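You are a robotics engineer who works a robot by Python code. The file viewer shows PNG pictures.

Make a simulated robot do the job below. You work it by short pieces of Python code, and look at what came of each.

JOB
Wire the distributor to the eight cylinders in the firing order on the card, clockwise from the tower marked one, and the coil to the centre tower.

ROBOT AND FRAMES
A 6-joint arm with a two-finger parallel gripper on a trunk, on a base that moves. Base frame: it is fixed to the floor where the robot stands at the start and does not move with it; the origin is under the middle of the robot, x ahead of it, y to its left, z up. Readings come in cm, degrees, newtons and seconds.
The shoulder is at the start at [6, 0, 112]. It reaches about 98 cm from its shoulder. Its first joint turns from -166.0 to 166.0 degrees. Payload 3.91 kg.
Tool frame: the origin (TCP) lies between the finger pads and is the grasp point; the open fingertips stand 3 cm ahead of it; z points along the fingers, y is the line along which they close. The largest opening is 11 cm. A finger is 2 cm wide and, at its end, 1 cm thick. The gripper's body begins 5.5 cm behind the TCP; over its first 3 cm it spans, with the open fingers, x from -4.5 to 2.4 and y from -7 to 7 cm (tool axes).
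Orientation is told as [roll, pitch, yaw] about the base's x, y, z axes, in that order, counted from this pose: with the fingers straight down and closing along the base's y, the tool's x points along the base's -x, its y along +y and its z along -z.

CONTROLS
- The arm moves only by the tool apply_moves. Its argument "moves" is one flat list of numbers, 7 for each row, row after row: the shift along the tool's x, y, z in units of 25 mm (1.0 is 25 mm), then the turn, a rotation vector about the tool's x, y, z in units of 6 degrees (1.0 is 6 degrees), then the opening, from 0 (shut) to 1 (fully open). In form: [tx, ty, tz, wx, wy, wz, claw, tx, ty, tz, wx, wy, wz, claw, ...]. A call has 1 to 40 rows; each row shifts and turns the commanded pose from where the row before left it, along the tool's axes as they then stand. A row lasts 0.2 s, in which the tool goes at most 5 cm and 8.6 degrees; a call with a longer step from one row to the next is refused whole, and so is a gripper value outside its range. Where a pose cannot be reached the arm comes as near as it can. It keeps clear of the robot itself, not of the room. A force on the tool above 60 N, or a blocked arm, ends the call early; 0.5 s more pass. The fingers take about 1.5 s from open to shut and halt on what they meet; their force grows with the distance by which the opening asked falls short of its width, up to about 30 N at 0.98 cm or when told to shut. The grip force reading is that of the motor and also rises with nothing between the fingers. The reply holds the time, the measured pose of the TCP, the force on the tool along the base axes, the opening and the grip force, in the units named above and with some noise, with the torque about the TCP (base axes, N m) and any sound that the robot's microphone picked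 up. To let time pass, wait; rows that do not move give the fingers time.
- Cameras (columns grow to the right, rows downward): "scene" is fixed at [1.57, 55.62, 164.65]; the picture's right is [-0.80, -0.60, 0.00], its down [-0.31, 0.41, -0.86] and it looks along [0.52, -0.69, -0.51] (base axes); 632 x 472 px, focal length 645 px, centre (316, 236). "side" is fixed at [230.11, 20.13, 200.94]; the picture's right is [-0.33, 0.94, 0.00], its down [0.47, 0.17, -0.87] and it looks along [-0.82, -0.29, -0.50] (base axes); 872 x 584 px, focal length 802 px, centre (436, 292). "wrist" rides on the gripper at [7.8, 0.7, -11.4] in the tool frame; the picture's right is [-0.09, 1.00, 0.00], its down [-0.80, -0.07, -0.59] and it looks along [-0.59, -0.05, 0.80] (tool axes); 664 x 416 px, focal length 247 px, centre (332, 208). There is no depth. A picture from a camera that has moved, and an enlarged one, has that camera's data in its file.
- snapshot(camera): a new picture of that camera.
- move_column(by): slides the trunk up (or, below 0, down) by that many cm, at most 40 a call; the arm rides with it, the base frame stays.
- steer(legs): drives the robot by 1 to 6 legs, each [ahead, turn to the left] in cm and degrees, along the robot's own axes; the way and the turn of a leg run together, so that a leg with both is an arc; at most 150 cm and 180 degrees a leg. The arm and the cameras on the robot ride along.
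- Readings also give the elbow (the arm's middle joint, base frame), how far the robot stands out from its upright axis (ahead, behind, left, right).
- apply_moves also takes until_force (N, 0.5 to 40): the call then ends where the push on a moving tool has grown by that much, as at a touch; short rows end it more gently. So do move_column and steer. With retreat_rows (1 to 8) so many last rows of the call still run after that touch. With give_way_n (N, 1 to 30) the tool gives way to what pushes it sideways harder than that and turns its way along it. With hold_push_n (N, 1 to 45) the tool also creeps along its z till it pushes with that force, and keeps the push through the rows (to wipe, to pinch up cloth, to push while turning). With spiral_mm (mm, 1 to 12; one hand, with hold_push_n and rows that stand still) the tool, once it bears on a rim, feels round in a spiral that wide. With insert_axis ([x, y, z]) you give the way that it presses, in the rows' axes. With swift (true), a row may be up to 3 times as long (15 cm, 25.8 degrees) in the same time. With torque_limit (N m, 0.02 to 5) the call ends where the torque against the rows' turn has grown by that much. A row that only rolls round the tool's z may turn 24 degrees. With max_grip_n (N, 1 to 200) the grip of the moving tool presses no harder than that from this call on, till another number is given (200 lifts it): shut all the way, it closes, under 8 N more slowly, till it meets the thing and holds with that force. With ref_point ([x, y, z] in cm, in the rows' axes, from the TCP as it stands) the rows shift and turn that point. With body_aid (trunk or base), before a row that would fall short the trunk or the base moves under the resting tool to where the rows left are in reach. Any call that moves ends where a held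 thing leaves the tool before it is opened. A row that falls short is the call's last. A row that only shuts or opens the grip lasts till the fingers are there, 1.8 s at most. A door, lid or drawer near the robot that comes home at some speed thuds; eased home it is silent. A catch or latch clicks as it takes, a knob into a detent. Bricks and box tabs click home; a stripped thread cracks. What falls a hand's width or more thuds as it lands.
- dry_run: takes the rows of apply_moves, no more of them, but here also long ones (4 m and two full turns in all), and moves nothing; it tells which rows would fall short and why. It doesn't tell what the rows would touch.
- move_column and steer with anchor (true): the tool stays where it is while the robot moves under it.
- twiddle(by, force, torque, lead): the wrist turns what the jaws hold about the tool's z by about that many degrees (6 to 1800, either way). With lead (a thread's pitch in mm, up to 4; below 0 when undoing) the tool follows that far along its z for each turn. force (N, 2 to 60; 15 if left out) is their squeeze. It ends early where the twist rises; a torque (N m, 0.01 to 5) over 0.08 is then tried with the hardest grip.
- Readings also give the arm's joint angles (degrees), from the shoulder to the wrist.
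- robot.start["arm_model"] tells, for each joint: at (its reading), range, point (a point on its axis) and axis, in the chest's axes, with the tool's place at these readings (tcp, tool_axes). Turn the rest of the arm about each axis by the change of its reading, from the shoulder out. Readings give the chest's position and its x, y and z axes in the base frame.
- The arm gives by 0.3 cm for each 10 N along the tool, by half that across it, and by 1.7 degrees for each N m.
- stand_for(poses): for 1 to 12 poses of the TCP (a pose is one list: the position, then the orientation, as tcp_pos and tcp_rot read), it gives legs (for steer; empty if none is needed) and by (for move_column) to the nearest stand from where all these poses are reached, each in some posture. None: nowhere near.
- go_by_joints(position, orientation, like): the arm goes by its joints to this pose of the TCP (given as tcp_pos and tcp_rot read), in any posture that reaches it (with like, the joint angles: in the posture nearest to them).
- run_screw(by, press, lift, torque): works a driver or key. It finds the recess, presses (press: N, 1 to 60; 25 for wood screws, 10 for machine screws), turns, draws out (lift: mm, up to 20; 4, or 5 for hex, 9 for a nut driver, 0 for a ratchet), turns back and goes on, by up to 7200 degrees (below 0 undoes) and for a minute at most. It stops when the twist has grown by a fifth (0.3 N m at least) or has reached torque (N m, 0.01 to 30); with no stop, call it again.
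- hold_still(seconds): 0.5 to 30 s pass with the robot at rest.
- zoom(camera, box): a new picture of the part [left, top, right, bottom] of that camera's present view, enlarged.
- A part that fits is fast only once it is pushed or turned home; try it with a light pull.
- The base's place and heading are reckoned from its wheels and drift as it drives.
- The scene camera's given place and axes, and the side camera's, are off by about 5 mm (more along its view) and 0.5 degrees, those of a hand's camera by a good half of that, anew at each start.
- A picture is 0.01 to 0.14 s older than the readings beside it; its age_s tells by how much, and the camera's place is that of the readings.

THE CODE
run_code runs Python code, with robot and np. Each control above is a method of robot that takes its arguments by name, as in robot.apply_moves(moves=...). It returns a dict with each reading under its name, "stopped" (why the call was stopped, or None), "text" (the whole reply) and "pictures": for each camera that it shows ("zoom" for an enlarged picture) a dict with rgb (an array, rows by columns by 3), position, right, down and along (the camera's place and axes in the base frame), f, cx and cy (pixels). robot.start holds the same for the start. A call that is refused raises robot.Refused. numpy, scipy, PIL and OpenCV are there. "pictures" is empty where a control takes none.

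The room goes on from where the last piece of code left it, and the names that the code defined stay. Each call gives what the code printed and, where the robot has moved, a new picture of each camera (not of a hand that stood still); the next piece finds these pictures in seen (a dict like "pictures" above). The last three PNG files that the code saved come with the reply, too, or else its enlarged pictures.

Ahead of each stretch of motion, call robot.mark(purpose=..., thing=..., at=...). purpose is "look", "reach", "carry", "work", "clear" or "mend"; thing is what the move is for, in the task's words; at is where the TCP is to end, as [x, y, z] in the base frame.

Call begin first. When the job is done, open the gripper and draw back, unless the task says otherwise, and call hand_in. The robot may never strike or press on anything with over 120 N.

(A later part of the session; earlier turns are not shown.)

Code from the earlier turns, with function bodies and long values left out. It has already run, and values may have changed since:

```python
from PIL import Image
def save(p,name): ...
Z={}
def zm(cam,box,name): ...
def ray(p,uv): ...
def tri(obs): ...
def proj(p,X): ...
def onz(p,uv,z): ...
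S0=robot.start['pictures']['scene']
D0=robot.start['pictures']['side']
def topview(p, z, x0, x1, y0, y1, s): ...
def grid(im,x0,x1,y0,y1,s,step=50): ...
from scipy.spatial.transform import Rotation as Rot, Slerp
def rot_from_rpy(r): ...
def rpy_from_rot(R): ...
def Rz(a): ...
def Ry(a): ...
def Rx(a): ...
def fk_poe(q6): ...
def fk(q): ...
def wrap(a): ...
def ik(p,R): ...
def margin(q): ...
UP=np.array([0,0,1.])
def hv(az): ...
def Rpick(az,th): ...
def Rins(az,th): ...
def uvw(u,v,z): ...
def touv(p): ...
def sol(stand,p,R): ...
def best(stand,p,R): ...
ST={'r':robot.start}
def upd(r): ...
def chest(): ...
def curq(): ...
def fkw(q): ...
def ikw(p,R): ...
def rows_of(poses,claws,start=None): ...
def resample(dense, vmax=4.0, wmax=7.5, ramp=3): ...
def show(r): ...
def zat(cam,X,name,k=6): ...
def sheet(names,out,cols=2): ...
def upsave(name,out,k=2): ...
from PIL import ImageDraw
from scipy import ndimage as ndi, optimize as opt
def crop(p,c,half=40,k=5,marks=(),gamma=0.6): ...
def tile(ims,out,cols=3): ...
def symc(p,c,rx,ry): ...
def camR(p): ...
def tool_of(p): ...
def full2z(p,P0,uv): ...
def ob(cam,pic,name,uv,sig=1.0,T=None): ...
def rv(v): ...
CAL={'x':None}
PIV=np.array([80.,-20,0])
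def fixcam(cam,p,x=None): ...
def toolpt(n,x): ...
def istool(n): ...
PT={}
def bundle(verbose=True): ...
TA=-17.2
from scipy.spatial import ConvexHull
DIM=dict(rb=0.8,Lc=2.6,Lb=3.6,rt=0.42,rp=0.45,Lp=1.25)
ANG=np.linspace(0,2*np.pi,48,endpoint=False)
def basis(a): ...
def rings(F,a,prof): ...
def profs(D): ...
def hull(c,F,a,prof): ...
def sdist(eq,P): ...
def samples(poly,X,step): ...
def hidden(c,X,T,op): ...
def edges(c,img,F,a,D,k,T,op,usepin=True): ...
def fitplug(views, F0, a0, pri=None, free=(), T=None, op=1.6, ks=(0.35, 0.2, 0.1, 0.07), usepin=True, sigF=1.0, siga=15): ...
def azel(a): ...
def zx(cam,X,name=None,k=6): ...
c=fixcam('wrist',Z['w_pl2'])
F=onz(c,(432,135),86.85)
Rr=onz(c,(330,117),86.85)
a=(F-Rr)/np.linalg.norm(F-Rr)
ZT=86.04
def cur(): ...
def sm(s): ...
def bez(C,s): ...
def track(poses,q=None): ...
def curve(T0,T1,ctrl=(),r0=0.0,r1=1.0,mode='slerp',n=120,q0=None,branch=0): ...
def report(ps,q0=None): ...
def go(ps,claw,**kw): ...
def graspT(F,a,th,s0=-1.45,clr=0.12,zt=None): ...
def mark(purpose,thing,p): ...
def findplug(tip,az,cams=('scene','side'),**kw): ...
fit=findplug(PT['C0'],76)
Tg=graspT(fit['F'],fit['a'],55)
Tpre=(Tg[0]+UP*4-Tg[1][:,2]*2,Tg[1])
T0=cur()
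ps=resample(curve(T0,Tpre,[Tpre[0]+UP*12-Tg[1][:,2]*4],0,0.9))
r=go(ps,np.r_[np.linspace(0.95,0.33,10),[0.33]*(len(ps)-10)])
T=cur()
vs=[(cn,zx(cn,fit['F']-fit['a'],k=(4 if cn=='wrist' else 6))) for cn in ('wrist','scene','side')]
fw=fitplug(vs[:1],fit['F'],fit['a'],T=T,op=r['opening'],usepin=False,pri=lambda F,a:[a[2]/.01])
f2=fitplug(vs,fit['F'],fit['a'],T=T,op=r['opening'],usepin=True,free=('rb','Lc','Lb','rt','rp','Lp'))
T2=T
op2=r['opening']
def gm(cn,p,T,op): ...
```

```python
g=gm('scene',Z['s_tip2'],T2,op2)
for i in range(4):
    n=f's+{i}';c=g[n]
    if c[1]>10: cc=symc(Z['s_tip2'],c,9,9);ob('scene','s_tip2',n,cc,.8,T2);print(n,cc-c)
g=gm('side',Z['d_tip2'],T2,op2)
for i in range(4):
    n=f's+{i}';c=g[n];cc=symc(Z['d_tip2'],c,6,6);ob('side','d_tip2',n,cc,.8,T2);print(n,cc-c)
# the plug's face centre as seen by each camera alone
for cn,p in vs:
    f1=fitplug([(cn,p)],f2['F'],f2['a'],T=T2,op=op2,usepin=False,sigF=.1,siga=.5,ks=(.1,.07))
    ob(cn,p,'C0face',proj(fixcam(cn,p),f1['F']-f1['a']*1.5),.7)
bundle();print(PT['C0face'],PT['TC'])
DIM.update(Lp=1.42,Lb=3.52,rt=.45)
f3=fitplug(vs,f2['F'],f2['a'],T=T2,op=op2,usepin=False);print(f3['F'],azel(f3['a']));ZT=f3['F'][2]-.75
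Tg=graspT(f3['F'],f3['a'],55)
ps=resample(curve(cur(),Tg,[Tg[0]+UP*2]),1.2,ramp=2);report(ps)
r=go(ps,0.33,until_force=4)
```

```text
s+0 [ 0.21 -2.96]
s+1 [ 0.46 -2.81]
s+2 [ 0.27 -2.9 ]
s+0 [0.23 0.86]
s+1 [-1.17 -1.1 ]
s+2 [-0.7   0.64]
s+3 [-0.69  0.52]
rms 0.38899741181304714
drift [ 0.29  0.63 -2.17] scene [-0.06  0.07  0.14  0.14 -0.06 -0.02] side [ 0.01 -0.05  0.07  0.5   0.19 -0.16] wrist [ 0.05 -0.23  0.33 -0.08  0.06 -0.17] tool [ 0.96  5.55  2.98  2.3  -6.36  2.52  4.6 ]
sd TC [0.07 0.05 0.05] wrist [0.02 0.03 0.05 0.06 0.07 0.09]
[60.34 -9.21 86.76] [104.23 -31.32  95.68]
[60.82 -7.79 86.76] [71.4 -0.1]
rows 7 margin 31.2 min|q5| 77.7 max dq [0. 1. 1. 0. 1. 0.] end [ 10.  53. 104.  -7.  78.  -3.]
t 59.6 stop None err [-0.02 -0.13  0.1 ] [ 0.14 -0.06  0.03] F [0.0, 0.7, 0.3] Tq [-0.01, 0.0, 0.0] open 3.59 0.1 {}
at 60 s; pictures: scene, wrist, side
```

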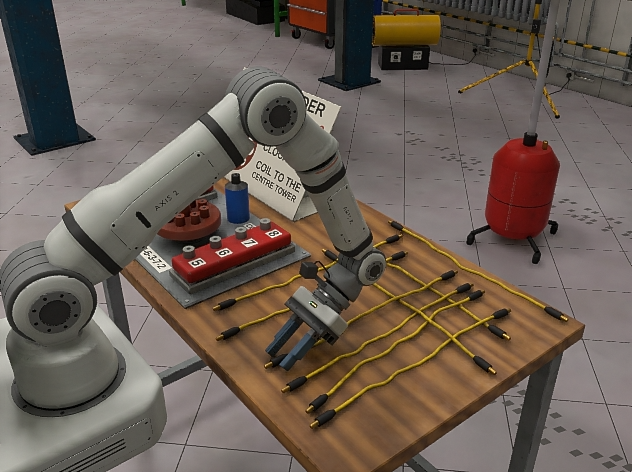

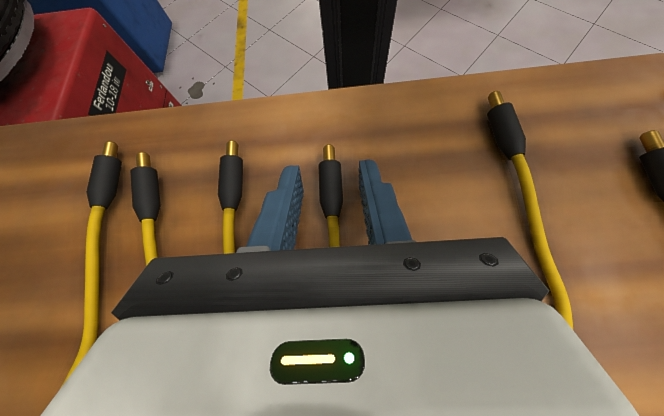

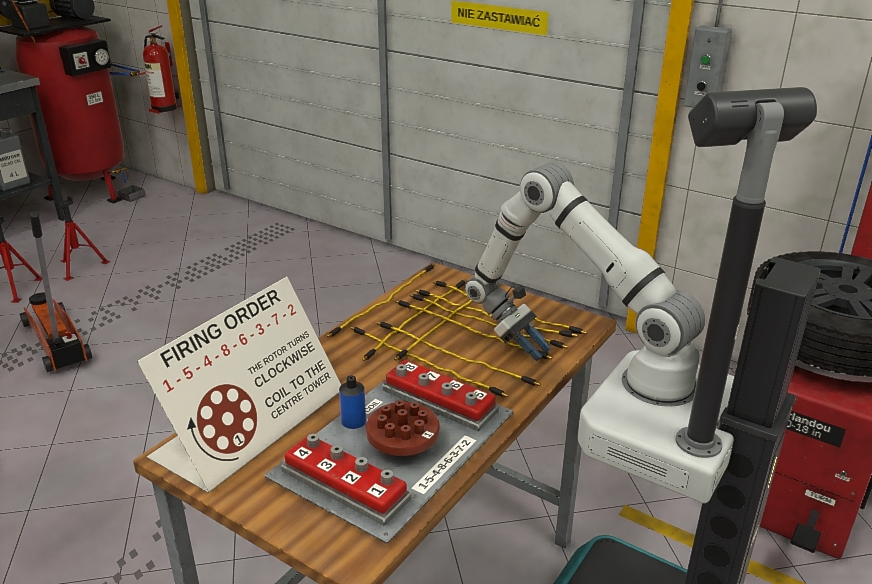

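```python
r=upd(robot.apply_moves(moves=[0,0,0,0,0,0,0]));show(r);T=cur();print(T[0]-Tg[0])
HOLD={}
def inhand(F=None,a=None,cams=('wrist','scene','side'),out='sh1',**kw):
    T=cur();op=ST['r']['opening']
    if F is None: F=T[0]+T[1]@HOLD['F'];a=T[1]@HOLD['a']
    vs=[(cn,zx(cn,F-a*1.0,k=(3.5 if cn=='wrist' else 6))) for cn in cams]
    y=T[1][:,1]
    kw.setdefault('usepin',False)
    f=fitplug(vs,F,a,T=T,op=max(op,1.4),pri=lambda F,a:[(a@y)/.02,((F-a*1.7-T[0])@y)/.1],**kw)
    Ft=T[1].T@(f['F']-T[0]);at=T[1].T@f['a']
    print('in hand F',Ft,'tilt',np.degrees(np.arctan2(at[2],at[0])).round(1),'yaw',np.degrees(np.arcsin(at[1])).round(1),'sd',f['sd'],f['n'])
    f['Ft']=Ft;f['at']=at;f['vs']=vs
    if out: tile(f['ims'],out,4)
    return f
f=inhand(f3['F'],f3['a']);HOLD.update(F=f['Ft'],a=f['at']);print(f['F'],azel(f['a']))
```

```text
{'t': 60.4, 'stopped': None, 'tcp_pos': [59.8, -11.16, 88.59], 'tcp_rot': [0.2, 55.1, -108.4], 'ft_force': [0.3, 0.3, 0.7], 'wrist_torque': [0.01, -0.04, 0.02], 'opening': 1.35, 'grip_force': 30.3, 'joint angles': [9.8, 53.2, 0.0, 103.7, -6.6, 78.0, -3.2]}
[-0.02 -0.14  0.08]
in hand F [ 0.36 -0.    3.96] tilt 54.2 yaw -0.1 sd [0.01 0.01 0.02 0.22 1.3 ] [57, 18, 39]
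[60.83 -7.82 86.76] [71.6  0.9]
at 60 s; pictures: scene, wrist, side, sh1.png
```

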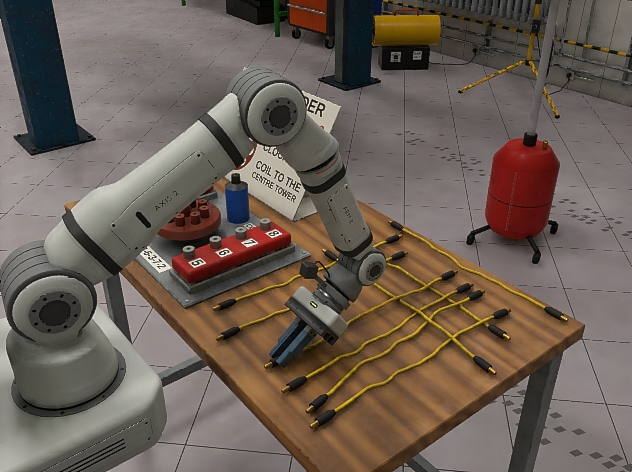

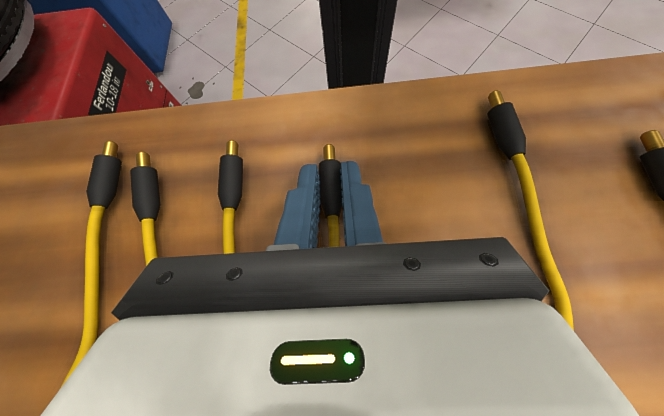

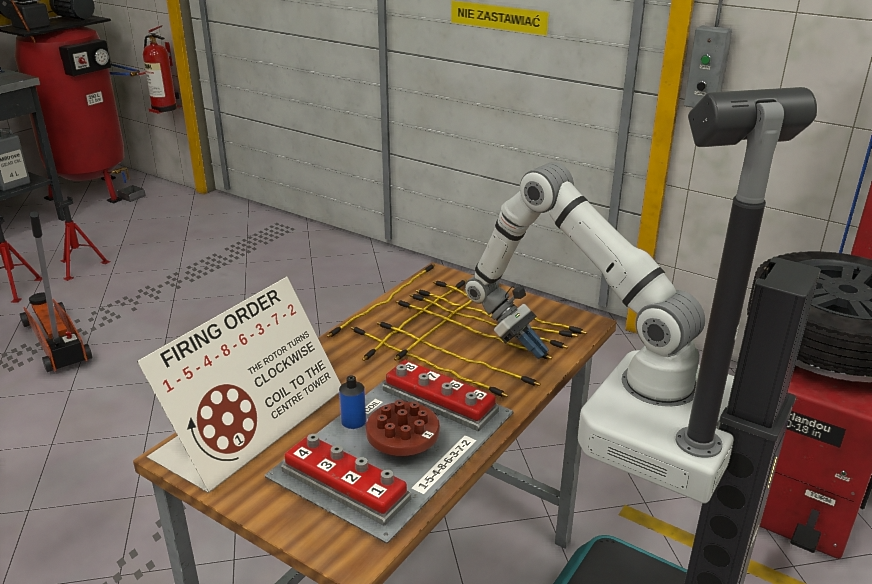

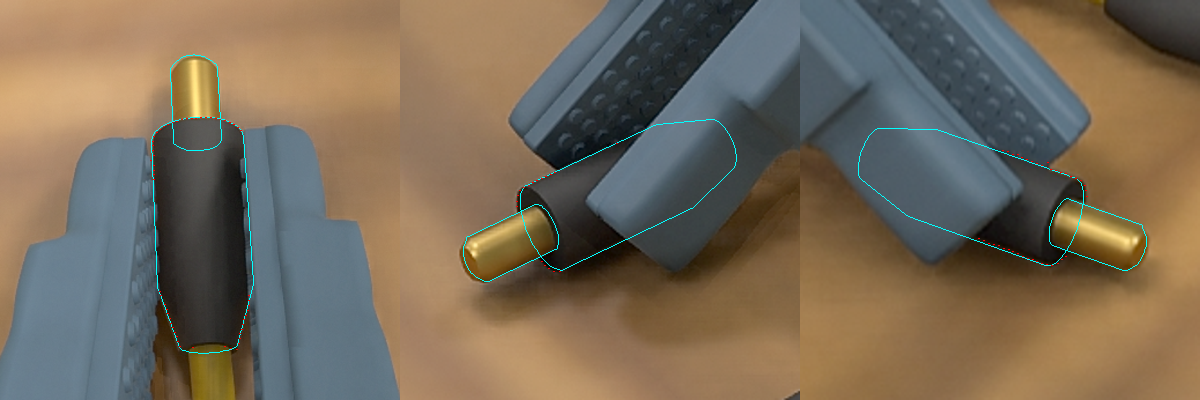

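```python
HOLD['a']=np.array([np.cos(np.radians(55)),0,np.sin(np.radians(55))])
def insT(S,az,h,H=None):
    H=H or HOLD;at=H['a'];R=Rins(az,np.degrees(np.arctan2(at[2],at[0])))
    v=np.cross(R@at,-UP);R=Rot.from_rotvec(v).as_matrix()@R
    return S+UP*h-R@H['F'],R
for az in (-120,-105,-90,-75,-60):
    print(az,[x.round(0) for x in ikw(*insT(PT['c8'],TA+az,3))])
Th=insT(PT['c8'],TA-100,DIM['Lp']+1.2);T0=cur()
ps=resample(curve(T0,Th,[T0[0]+UP*16,Th[0]+UP*10],0.08,0.88));report(ps)
print(track(ps).round(0)[::2]);print(np.array([touv(p) for p,_ in ps])[::2])
print(robot.dry_run(moves=rows_of(ps,0))['text'])
```

```text
-120 [array([-38.,  34., 107., -56.,  40., 113.]), array([-38.,  34., 107., 124., -40., -67.])]
-105 [array([-35.,  31., 113., -66.,  29., 108.]), array([-35.,  31., 113., 114., -29., -72.])]
-90 [array([-32.,  28., 117., -78.,  18., 105.]), array([-32.,  28., 117., 102., -18., -75.])]
-75 [array([-28.,  27., 120., -98.,   8., 109.]), array([-28.,  27., 120.,  82.,  -8., -71.])]
-60 [array([ -24.,   27.,  120.,  120.,    4., -125.]), array([-24.,  27., 120., -60.,  -4.,  55.])]
rows 18 margin 25.1 min|q5| 24.3 max dq [ 4.  6.  3. 19.  6. 22.] end [-35.  30. 115. -71.  25. 108.]
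[[ 10.  52. 104.  -7.  79.  -3.]
 [  8.  44. 106.  -5.  80.  -3.]
 [  3.  33. 110.  -1.  73.   1.]
 [ -2.  26. 114.   1.  63.   6.]
 [ -8.  20. 117.   0.  51.  14.]
 [-15.  17. 120.  -6.  38.  27.]
 [-23.  16. 122. -26.  27.  53.]
 [-31.  22. 120. -62.  25.  97.]
 [-34.  29. 115. -68.  26. 105.]]
[[ 26.36 -10.36  89.82]
 [ 28.12 -11.2   94.85]
 [ 32.42 -13.24  99.32]
 [ 36.53 -15.2  101.76]
 [ 40.6  -17.13 103.38]
 [ 44.86 -19.16 104.47]
 [ 49.69 -21.45 105.01]
 [ 55.97 -24.43 104.26]
 [ 59.67 -26.19 101.  ]]
every row is in reach
at 60 s; pictures: scene, wrist, side
```

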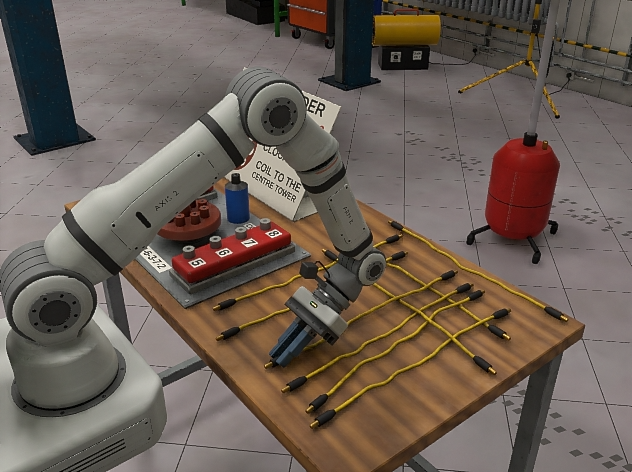

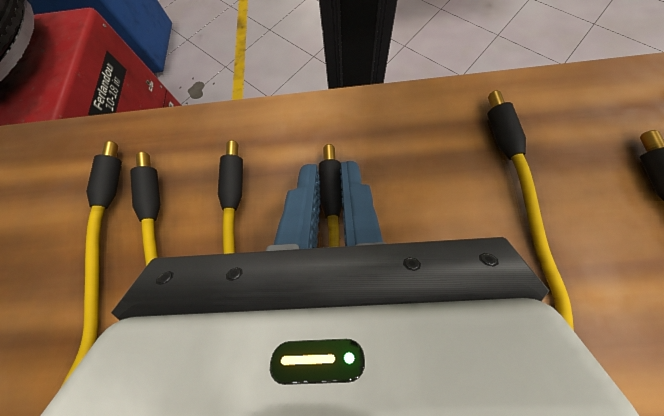

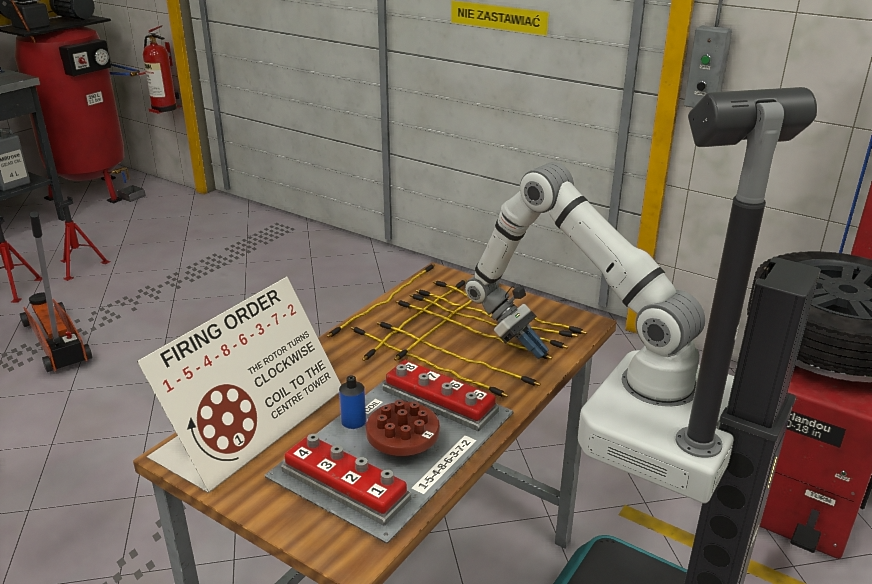

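```python
def resample(dense,vmax=3.5,wmax=7.5,ramp=3,jmax=11,q0=None):
    Q=track(dense,q0);d=[0]
    for i,((a,A),(b,B)) in enumerate(zip(dense[:-1],dense[1:])):
        j=np.abs(Q[i+1]-Q[i]).max()/jmax if Q is not None else 0
        d.append(d[-1]+max(np.linalg.norm(b-a)/vmax,np.degrees(Rot.from_matrix(A.T@B).magnitude())/wmax,j,1e-9))
    d=np.array(d);L=d[-1];n=1
    while True:
        wv=np.array([min(1,(i+1)/(ramp+0.5),(n-i)/(ramp+0.5)) for i in range(n)])
        if wv.sum()>=L: break
        n+=1
    s=np.cumsum(wv)/wv.sum()*L;s[-1]=L
    P=np.array([x[0] for x in dense]);sl=Slerp(d,Rot.from_matrix([x[1] for x in dense]))
    return [(np.array([np.interp(t,d,P[:,k]) for k in range(3)]),sl(min(t,L)).as_matrix()) for t in s]
ps=resample(curve(T0,Th,[T0[0]+UP*16,Th[0]+UP*12],0.08,0.88),3.0);report(ps)
mark('carry','lead for cylinder 8, cylinder end',insT(PT['c8'],TA-100,0)[0])
r=go(ps,0)
f=inhand();print('tip',f['F']+f['a']*DIM['Lp']-PT['c8'],azel(f['a']))
```

```text
rows 22 margin 26.0 min|q5| 25.2 max dq [ 4.  5.  2.  9.  6. 11.] end [-35.  30. 115. -71.  25. 108.]
t 65.3 stop None err [0.   0.13 0.04] [ 0.13 -0.05 -0.28] F [-0.2, 0.1, -1.0] Tq [0.04, -0.01, 0.02] open 1.35 29.6 {}
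in hand F [0.43 0.03 3.76] tilt 55.7 yaw 0.4 sd [0.02 0.02 0.01 0.51 0.37] [55, 31, 12]
tip [0.11 0.26 1.36] [-85.3 -89.3]
at 65 s; pictures: scene, wrist, side, sh1.png
```

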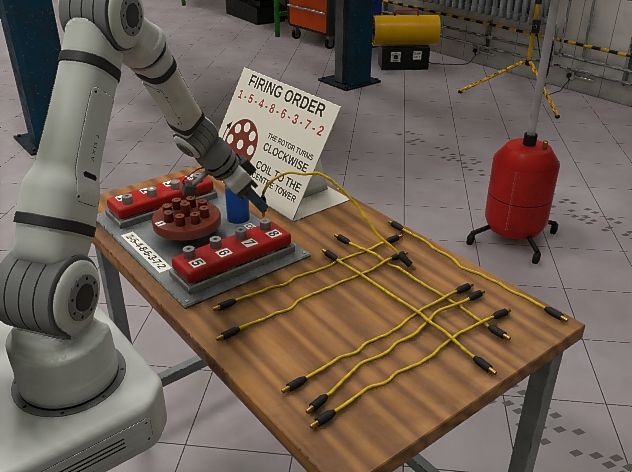

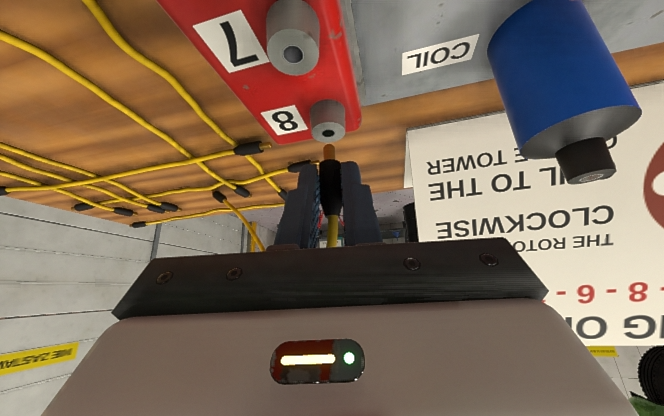

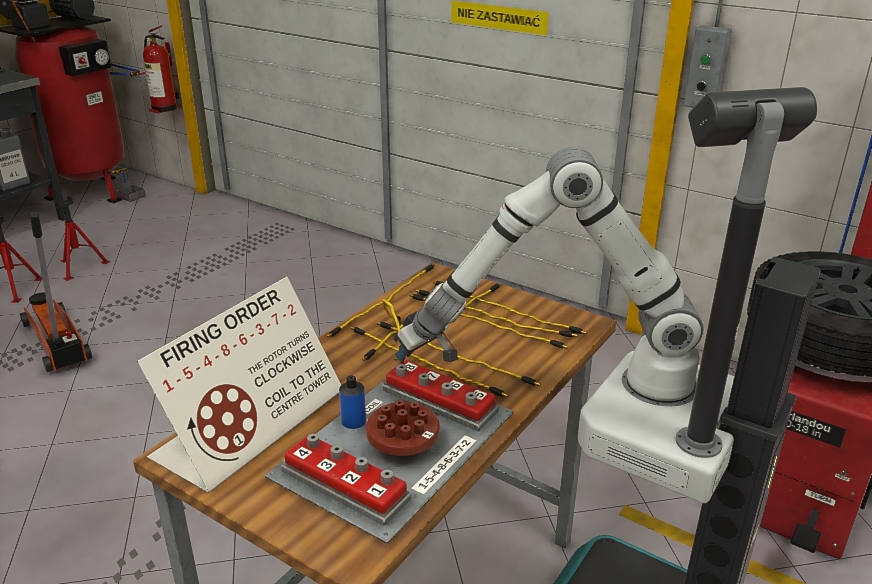

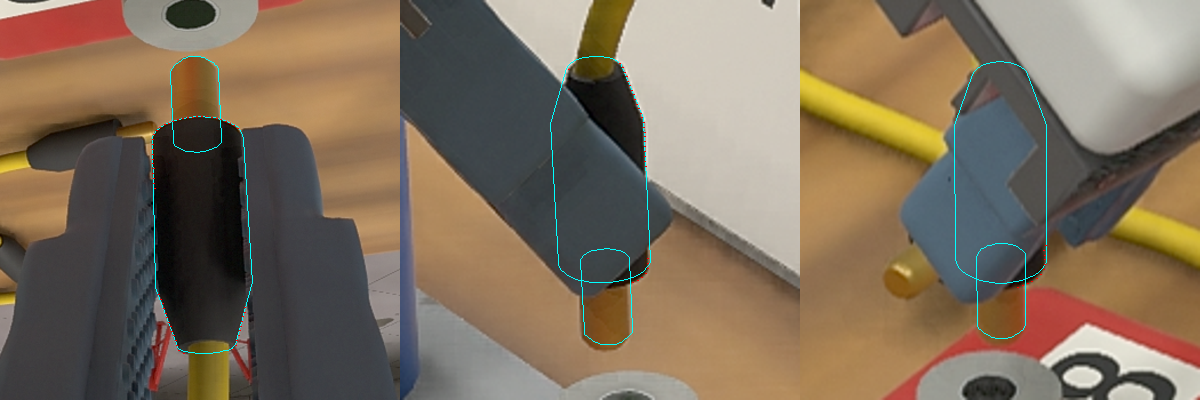

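```python
def symc2(p,c,E,rng=4):
    # E: 2x2 matrix mapping the unit disc to the patch; returns centre and misfit
    g=np.asarray(p['rgb'],float).mean(-1)
    X,Y=np.meshgrid(np.linspace(-1,1,31),np.linspace(-1,1,31));m=X**2+Y**2<=1;D=E@np.vstack([X[m],Y[m]])
    def f(c):
        a=ndi.map_coordinates(g,[c[1]-.5+D[1],c[0]-.5+D[0]],order=1,mode='nearest')
        return np.mean((a-a[::-1])**2)/(a.var()+1e-6)
    st=max(1,rng/6);gs=np.arange(-rng,rng+.01,st)
    b=min((f((c[0]+i,c[1]+j)),i,j) for i in gs for j in gs);c0=np.array([c[0]+b[1],c[1]+b[2]])
    r=opt.minimize(f,c0,method='Nelder-Mead',options={'initial_simplex':[c0,c0+[.7,0],c0+[0,.7]],'xatol':.02})
    return r.x,r.fun
def disc(c,X,e1,e2,r):
    p0=proj(c,X);return p0,np.column_stack([proj(c,X+e1*r)-p0,proj(c,X+e2*r)-p0])
def look_socket(cn,n,add=False,p=None):
    p=p or zx(cn,PT[n]);c=fixcam(cn,p);p0,E=disc(c,PT[n],np.array([1.,0,0]),np.array([0,1.,0]),.68)
    sc=c['f']/((PT[n]-c['position'])@c['along'])
    uv,m=symc2(p,p0,E,max(3,min(.3*np.linalg.svd(E)[1][1],sc*.2)))
    print(cn,n,'off cm',(uv-p0)/sc,'misfit',round(m,2))
    if add and m<.45: ob(cn,p,n,uv,max(.5,.02*sc))
    return crop(p,p0,int(sc*1.5),max(1,int(round(150/(sc*1.5)))),[uv]).resize((300,300))
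def look_screws(cn,add=False):
    T=cur();x=CAL['x'];p=zx(cn,T[0]-T[1][:,2]*4);c=fixcam(cn,p);marks=[]
    for s,sg in (('+',1),('-',-1)):
        for i in range(4):
            n=f's{s}{i}';X=T[0]+T[1]@toolpt(n,x);d=c['position']-X;d/=np.linalg.norm(d)
            if d@T[1][:,0]*sg<.35: continue
            p0,E=disc(c,X,T[1][:,1],T[1][:,2],.36);uv,m=symc2(p,p0,E,5);print(cn,n,(uv-p0).round(1),round(m,2))
            if m<.7:
                marks.append(uv)
                if add: ob(cn,p,n,uv,1.0,T)
    g=gm(cn,p,T,ST['r']['opening'])
    return crop(p,(p['rgb'].shape[1]/2,p['rgb'].shape[0]/2),230,2,list(g.values())[:4]+marks),p
ims=[look_socket('wrist',n) for n in ('c8','c7','coil')];tile(ims,'sh1')
a_,ps_=look_screws('scene');b_,pd_=look_screws('side');tile([a_,b_],'sh2')
```

```text
wrist c8 off cm [-0.01  0.1 ] misfit 0.08
wrist c7 off cm [0.01 0.13] misfit 0.26
wrist coil off cm [ 0.05 -0.06] misfit 2.01
at 65 s; pictures: sh1.png, sh2.png
```

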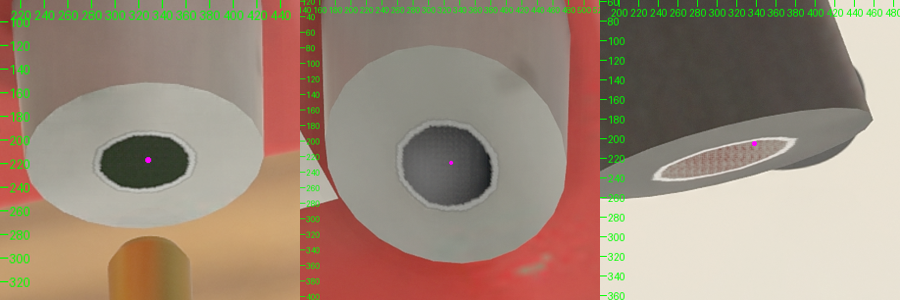

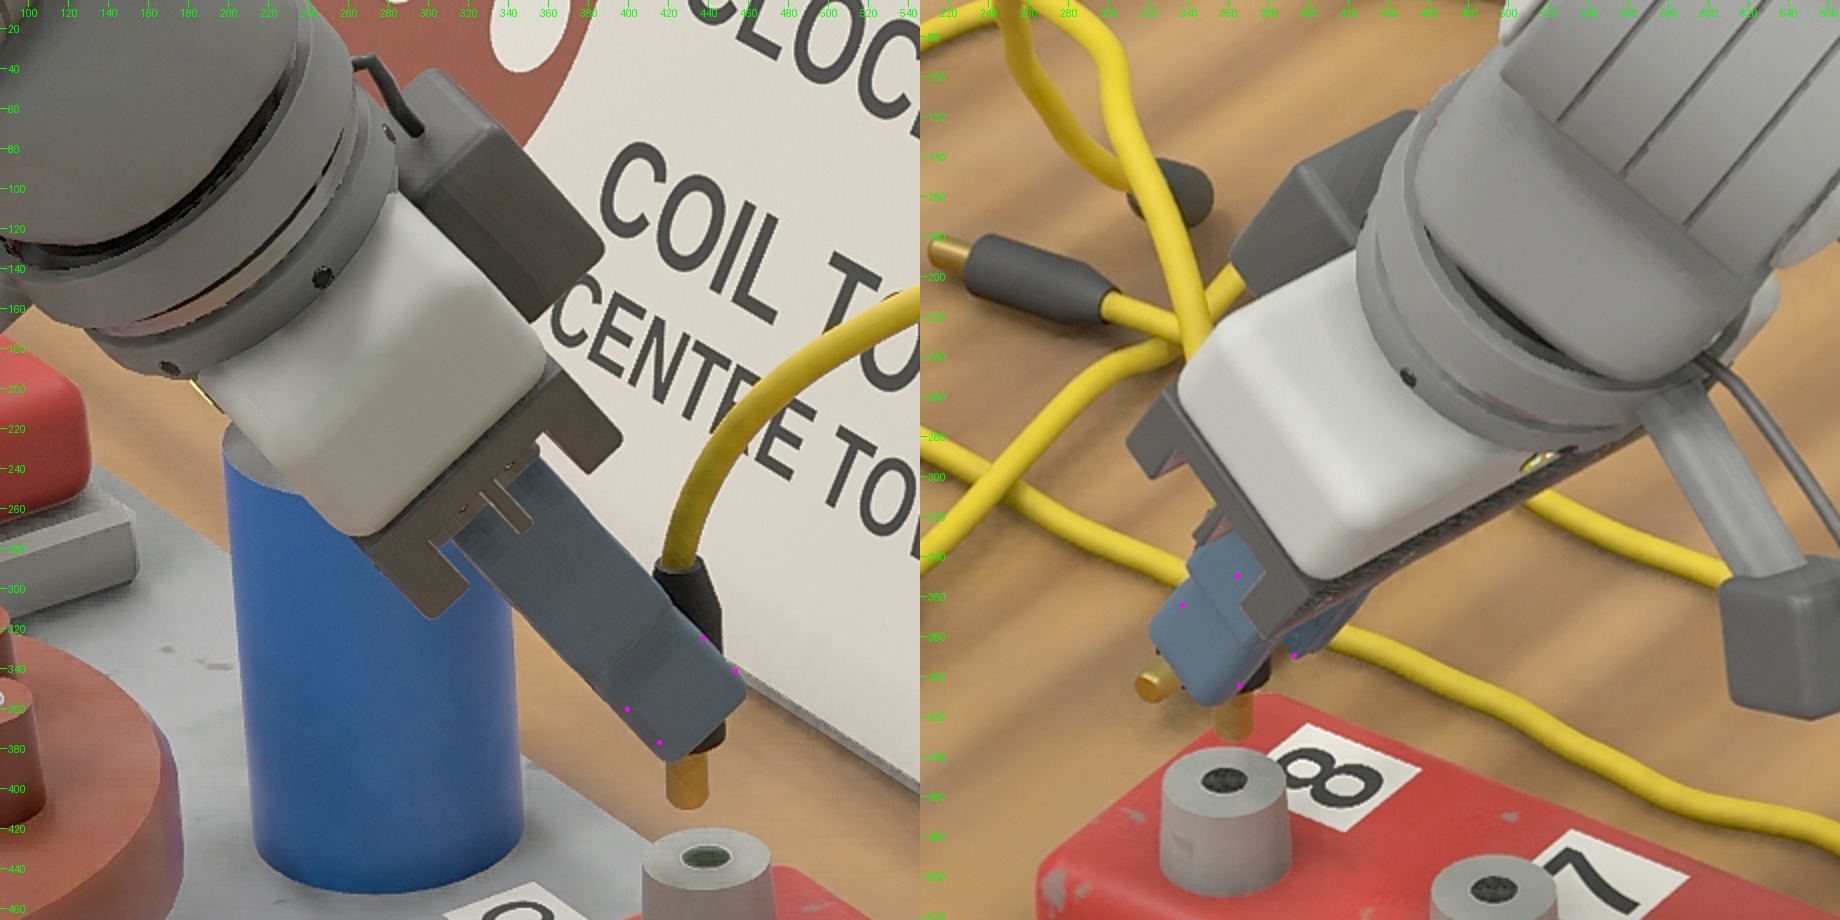

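```python
for n in ('c8','c7'): look_socket('wrist',n,True)
p=zx('wrist',PT['coil']);c=fixcam('wrist',p);p0,E=disc(c,PT['coil'],np.array([1.,0,0]),np.array([0,1.,0]),.62)
uv,m=symc2(p,np.array([317,224.]),E,4);print(uv,m,p0)
if m<.6: ob('wrist',p,'coil',uv,2)
T=cur();Fh=np.array([0.36,0,3.96]);ah=HOLD['a']
# the held plug as a point fixed in the hand, seen at the grasp and here
Tgr=(Tg[0]+np.array([-0.02,-0.14,0.08]),rot_from_rpy([0.2,55.1,-108.4]))
Xg=np.array([60.83,-7.82,86.76])+hv(71.5)*.7
for cn,p in vs[1:]: ob(cn,p,'h:C0',proj(fixcam(cn,p),Xg),1.0,Tgr)
ims=[]
for cn,p in f['vs']:
    f1=fitplug([(cn,p)],f['F']-UP*.08,f['a'],T=T,op=1.4,usepin=True,sigF=.15,siga=.3,ks=(.2,.12,.07));ims+=f1['ims']
    ob(cn,p,'h:C0',proj(fixcam(cn,p),f1['F']+f1['a']*.7),1.0,T)
bundle();print(PT['h:C0']-ah*.7,PT['c8'],PT['TC'],PT['C0face'])
f=inhand(usepin=True,out=None);print('tip',f['F']+f['a']*DIM['Lp']-PT['c8'],azel(f['a']))
tile(ims+f['ims'],'sh1',3)
```

```text
wrist c8 off cm [-0.01  0.1 ] misfit 0.08
wrist c7 off cm [0.01 0.13] misfit 0.26
[312.91 220.38] 0.2656117089246988 [333.94 211.81]
rms 0.4386374586854623
drift [ 0.27  0.76 -2.23] scene [-0.14 -0.05  0.2   0.14  0.03 -0.07] side [ 0.07 -0.16  0.19  0.49  0.12 -0.11] wrist [ 0.07 -0.19  0.28 -0.01 -0.05 -0.15] tool [ 0.96  5.56  2.94  2.31 -6.41  2.52  4.6 ]
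sd TC [0.03 0.05 0.03] wrist [0.02 0.03 0.03 0.05 0.05 0.06]
[0.36 0.01 3.89] [ 86.05 -38.05  93.89] [104.13 -31.4   95.72] [60.32 -9.23 86.81]
in hand F [0.4  0.   3.82] tilt 54.6 yaw 0.2 sd [0.01 0.01 0.01 0.21 0.15] [85, 67, 21]
tip [0.14 0.32 1.28] [ 47.1 -89.4]
at 65 s; pictures: sh1.png
```

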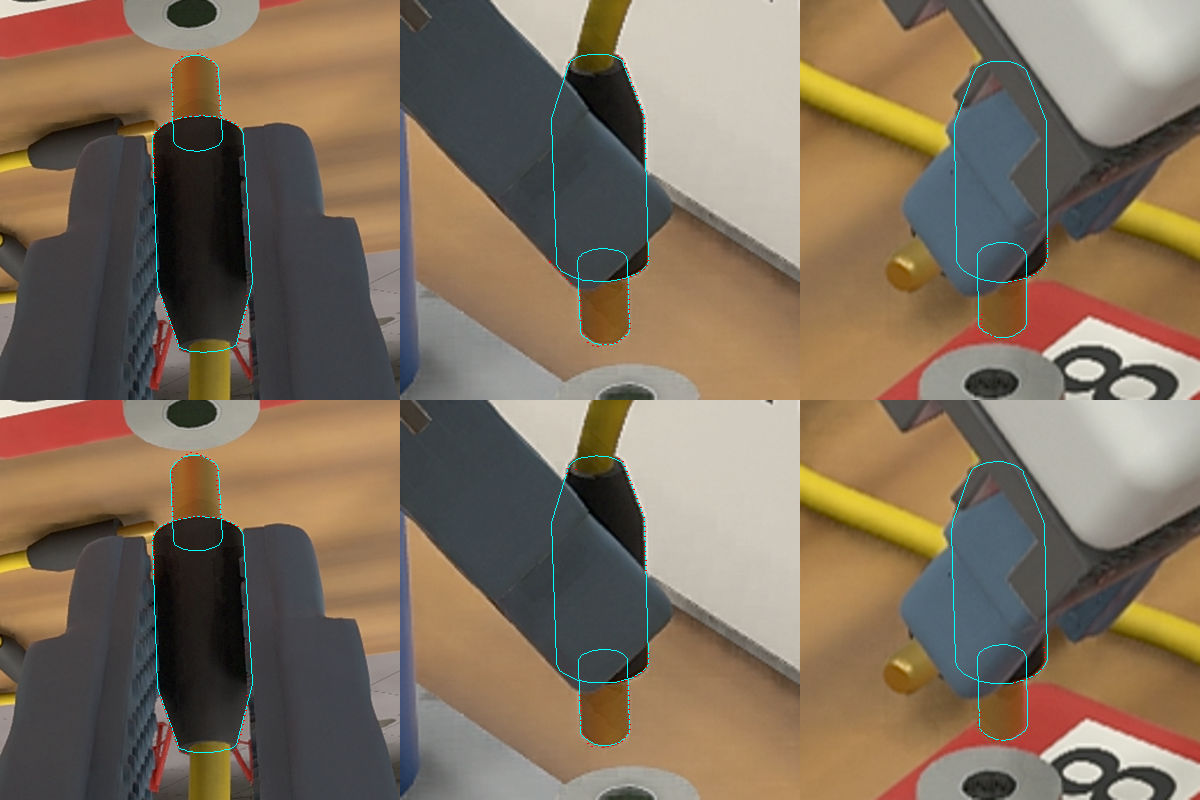

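```python
HOLD.update(F=f['Ft'],a=f['at'])
T0=cur();tip=f['F']+f['a']*DIM['Lp'];d=PT['c8']+UP*.35-tip
ps=[(T0[0]+d*np.array([a,a,b]),T0[1]) for a,b in ((.5,.3),(.9,.7),(1,1))]
r=go(ps,0)
f=inhand(usepin=True);print('tip',f['F']+f['a']*DIM['Lp']-PT['c8'],azel(f['a']))
```

```text
t 66.4 stop None err [ 0.16  0.02 -0.06] [0.03 0.04 0.01] F [-0.3, 0.5, -0.4] Tq [-0.01, -0.03, 0.02] open 1.35 29.8 {}
in hand F [ 0.35 -0.02  3.9 ] tilt 54.3 yaw 0.2 sd [0.01 0.01 0.01 0.22 0.16] [86, 70, 30]
tip [ 0.11 -0.03  0.26] [ 56.1 -89.2]
at 67 s; pictures: scene, wrist, side, sh1.png
```

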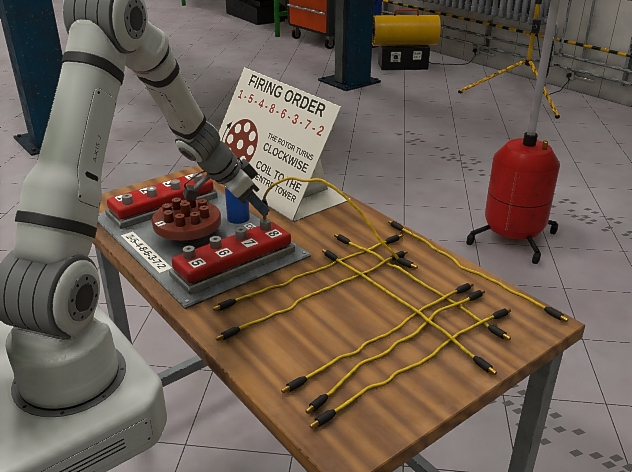

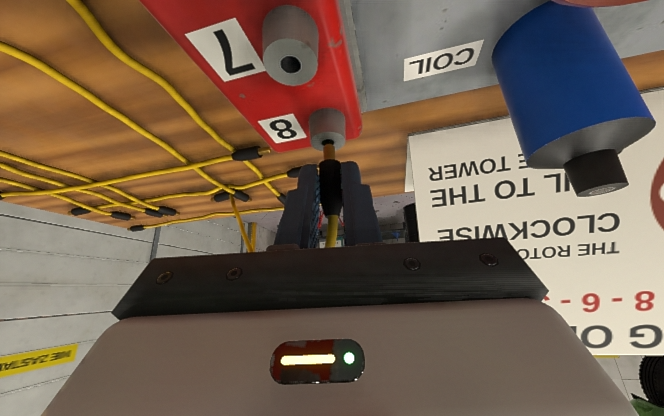

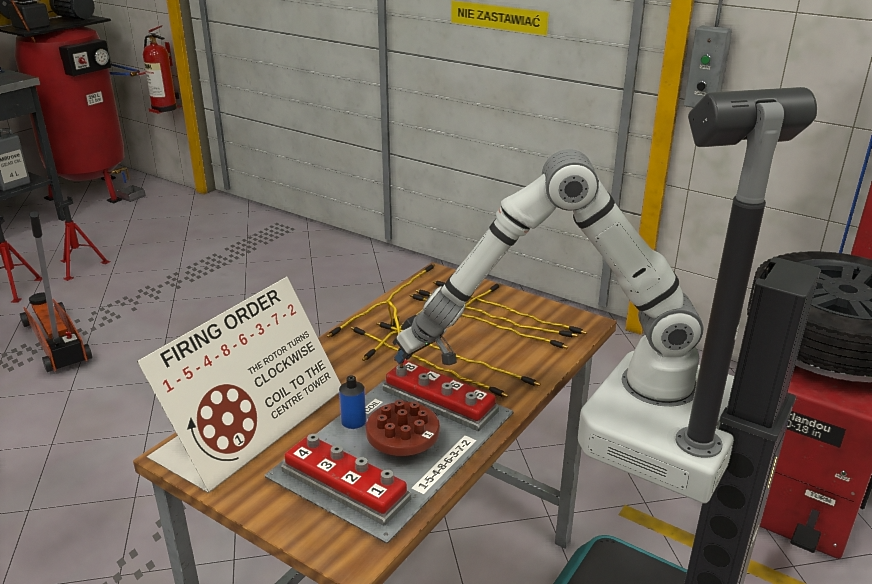

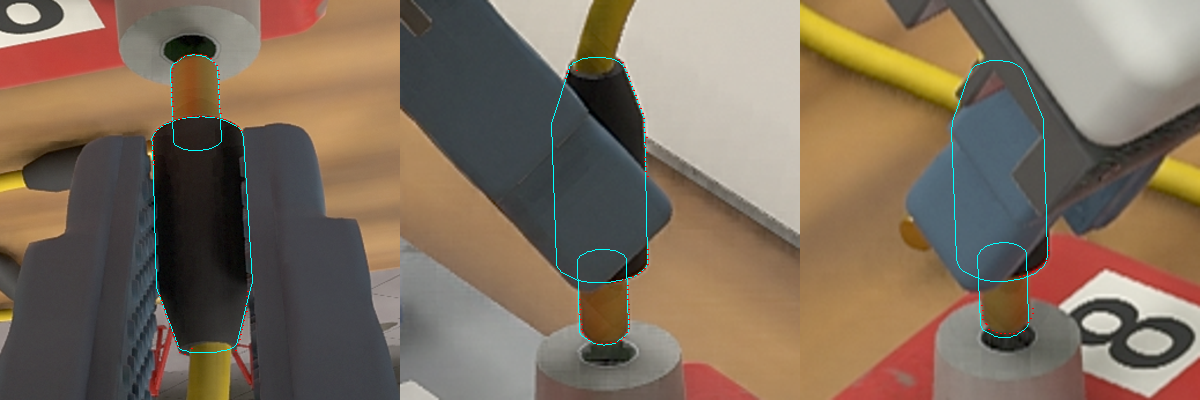

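```python
T0=cur();tip=f['F']+f['a']*DIM['Lp'];d=PT['c8']-tip;lat=d*np.array([1,1,0])
ps=[(T0[0]+lat-UP*z,T0[1]) for z in (0.05,0.25,0.5,0.8,1.1,1.4,1.65,1.85)]
mark('work','push plug into cylinder 8',ps[-2][0])
r=go(ps,0,until_force=10);print(r['text'])
f=inhand(usepin=False);print('face',f['F']-PT['c8'],azel(f['a']))
```

```text
t 69.2 stop stopped in row 8: the force on the tool changed by as much as was asked; the commanded pose now lies on the row's line, as far along as the tool got err [-0.12 -0.01  0.62] [-0.35 -0.36  0.18] F [1.6, 0.2, 0.8] Tq [0.05, -0.09, 0.03] open 1.35 29.9 {}
t: 69.2
tcp_pos: [86.96, -36.4, 97.73]
tcp_rot: [0.4, -35.1, -117.6]
ft_force: [1.6, 0.2, 0.8]
wrist_torque: [0.05, -0.09, 0.03]
opening: 1.35
grip_force: 29.9
joint angles: [-34.2, 32.7, 0.0, 114.7, -76.9, 24.4, 114.8]
elbow: [85.17, -3.99, 143.56]
joints allow a turn about the tool's z of: [60.0, -280.0]
trunk travel left (down, up): [-54.5, 6.5]
robot x, y, heading: [79.45, 25.31, -106.8]
stands out: [59.9, 26.0, 32.3, 26.3]
chest position: [79.51, 25.52, 112.05]
chest axes: [[-0.2869, -0.9579, 0.0001], [0.9579, -0.2869, -0.0002], [0.0002, 0.0, 1.0]]
stopped in row 8: the force on the tool changed by as much as was asked; the commanded pose now lies on the row's line, as far along as the tool got
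in hand F [0.43 0.02 3.76] tilt 54.2 yaw 0.4 sd [0.01 0.02 0.01 0.49 0.32] [53, 33, 12]
face [-0.02  0.06  0.52] [ 19.7 -88.8]
at 69 s; pictures: scene, wrist, side, sh1.png
```

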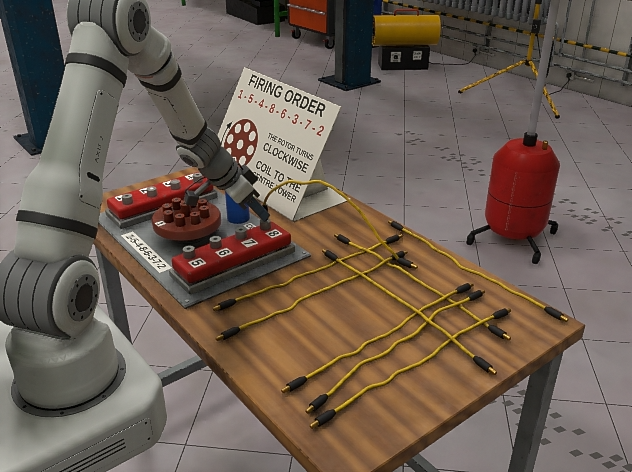

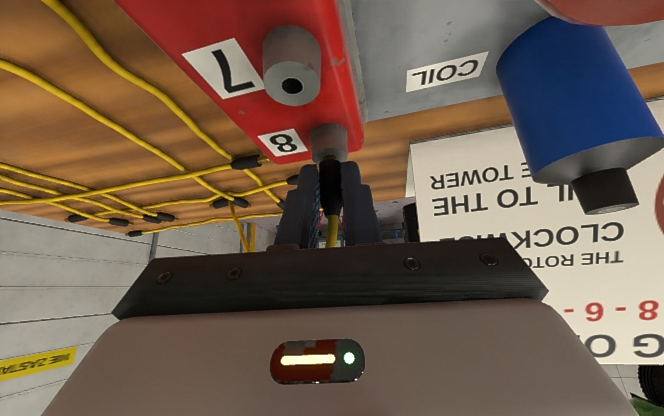

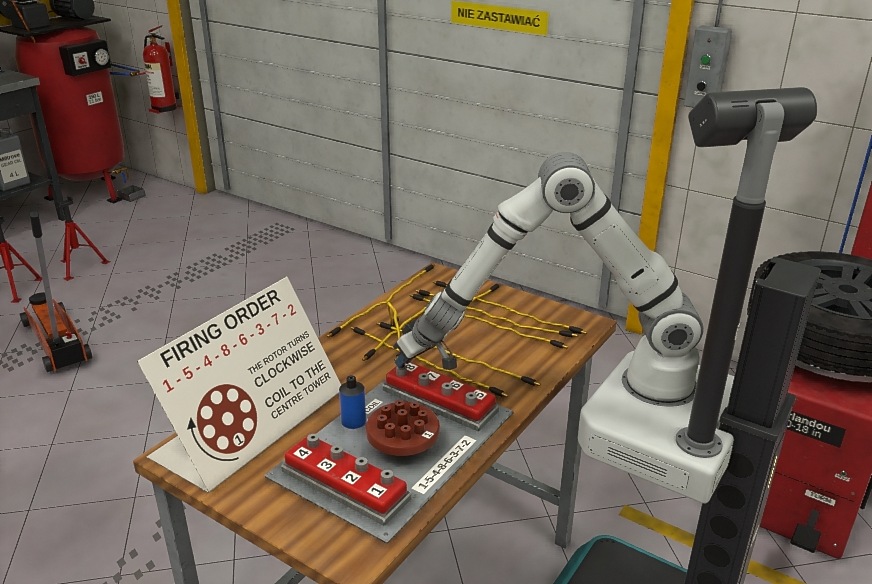

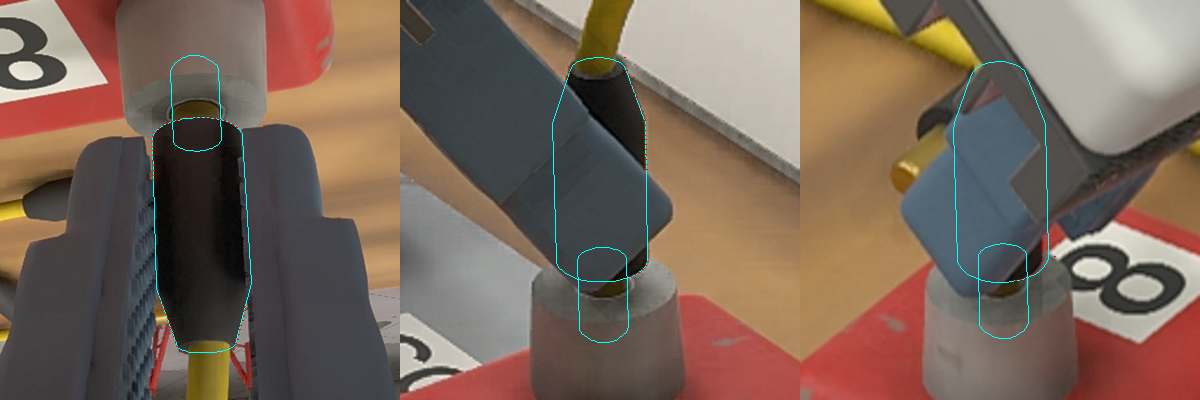

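```python
T0=cur()
ps=[(T0[0]-UP*z,T0[1]) for z in (0.2,0.4,0.6,0.8,0.95,1.1)]
r=go(ps,0,until_force=26);print(r['text'][-400:])
f=inhand(usepin=False);print('face',f['F']-PT['c8'],azel(f['a']))
```

```text
t 70.7 stop None err [0.05 0.03 0.52] [-0.36  0.48 -0.09] F [1.1, 0.5, 13.2] Tq [-0.16, 0.06, 0.02] open 1.35 30.1 {'heard': 'snap'}
gles: [-34.4, 33.5, 0.0, 114.7, -79.2, 24.6, 117.3]
elbow: [85.43, -4.44, 143.33]
joints allow a turn about the tool's z of: [50.0, -290.0]
trunk travel left (down, up): [-54.5, 6.5]
robot x, y, heading: [79.45, 25.31, -106.8]
stands out: [59.9, 26.0, 32.5, 26.3]
chest position: [79.37, 25.65, 111.85]
chest axes: [[-0.287, -0.9579, 0.0011], [0.9579, -0.287, 0.0003], [0.0, 0.0011, 1.0]]
heard: snap
in hand F [0.44 0.02 3.76] tilt 53.4 yaw 0.5 sd [0.02 0.02 0.01 0.53 0.36] [54, 35, 12]
face [ 0.01  0.08 -0.04] [ 30.4 -88.7]
at 71 s; pictures: scene, wrist, side, sh1.png
```

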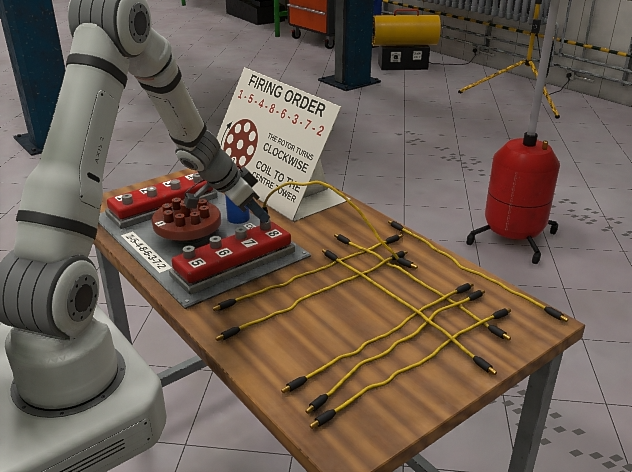

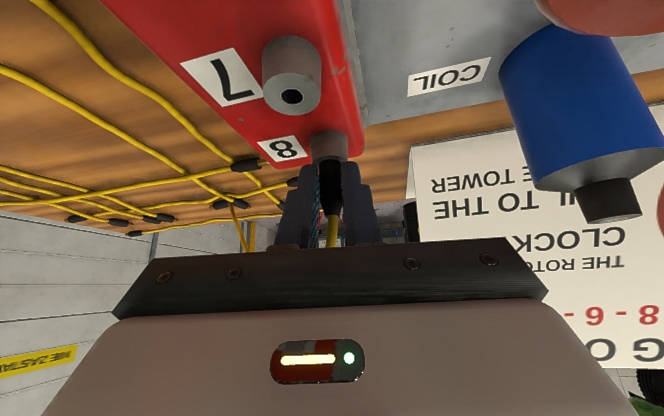

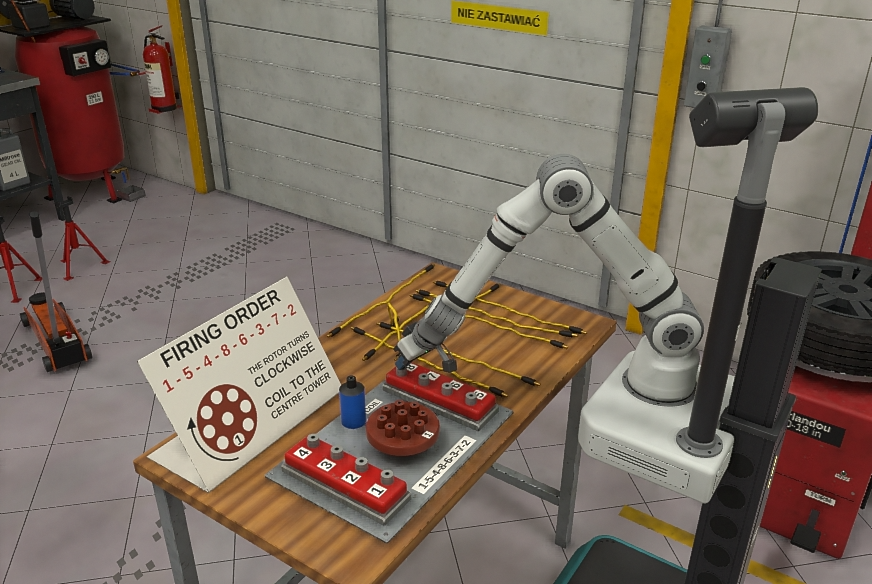

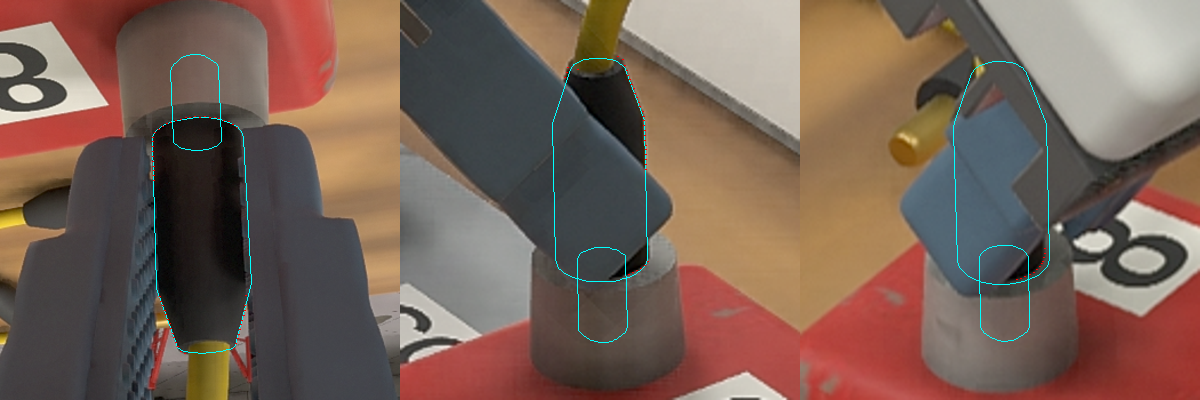

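```python
ST['cmd']=ps[-1]
X=onz(fixcam('scene',S0),(408,260),87.5);print(X,touv(X))
a=zx('scene',X,'a');b=zx('side',X,'b');save(a,'a.png');save(b,'b.png');sheet(['a','b'],'sh1')
a=zx('scene',[75,-48,98],'a2',3);b=zx('side',[75,-48,98],'b2',3.5);save(a,'a.png');save(b,'b.png');sheet(['a','b'],'sh2')
import os
def keep(*names):
    for n in names: Image.open(n+'.png').copy().save(n+'.png')
```

```text
[ 56.41 -50.93  87.5 ] [ 34.91 -49.37  87.5 ]
at 71 s; pictures: a.png, b.png, sh2.png
```

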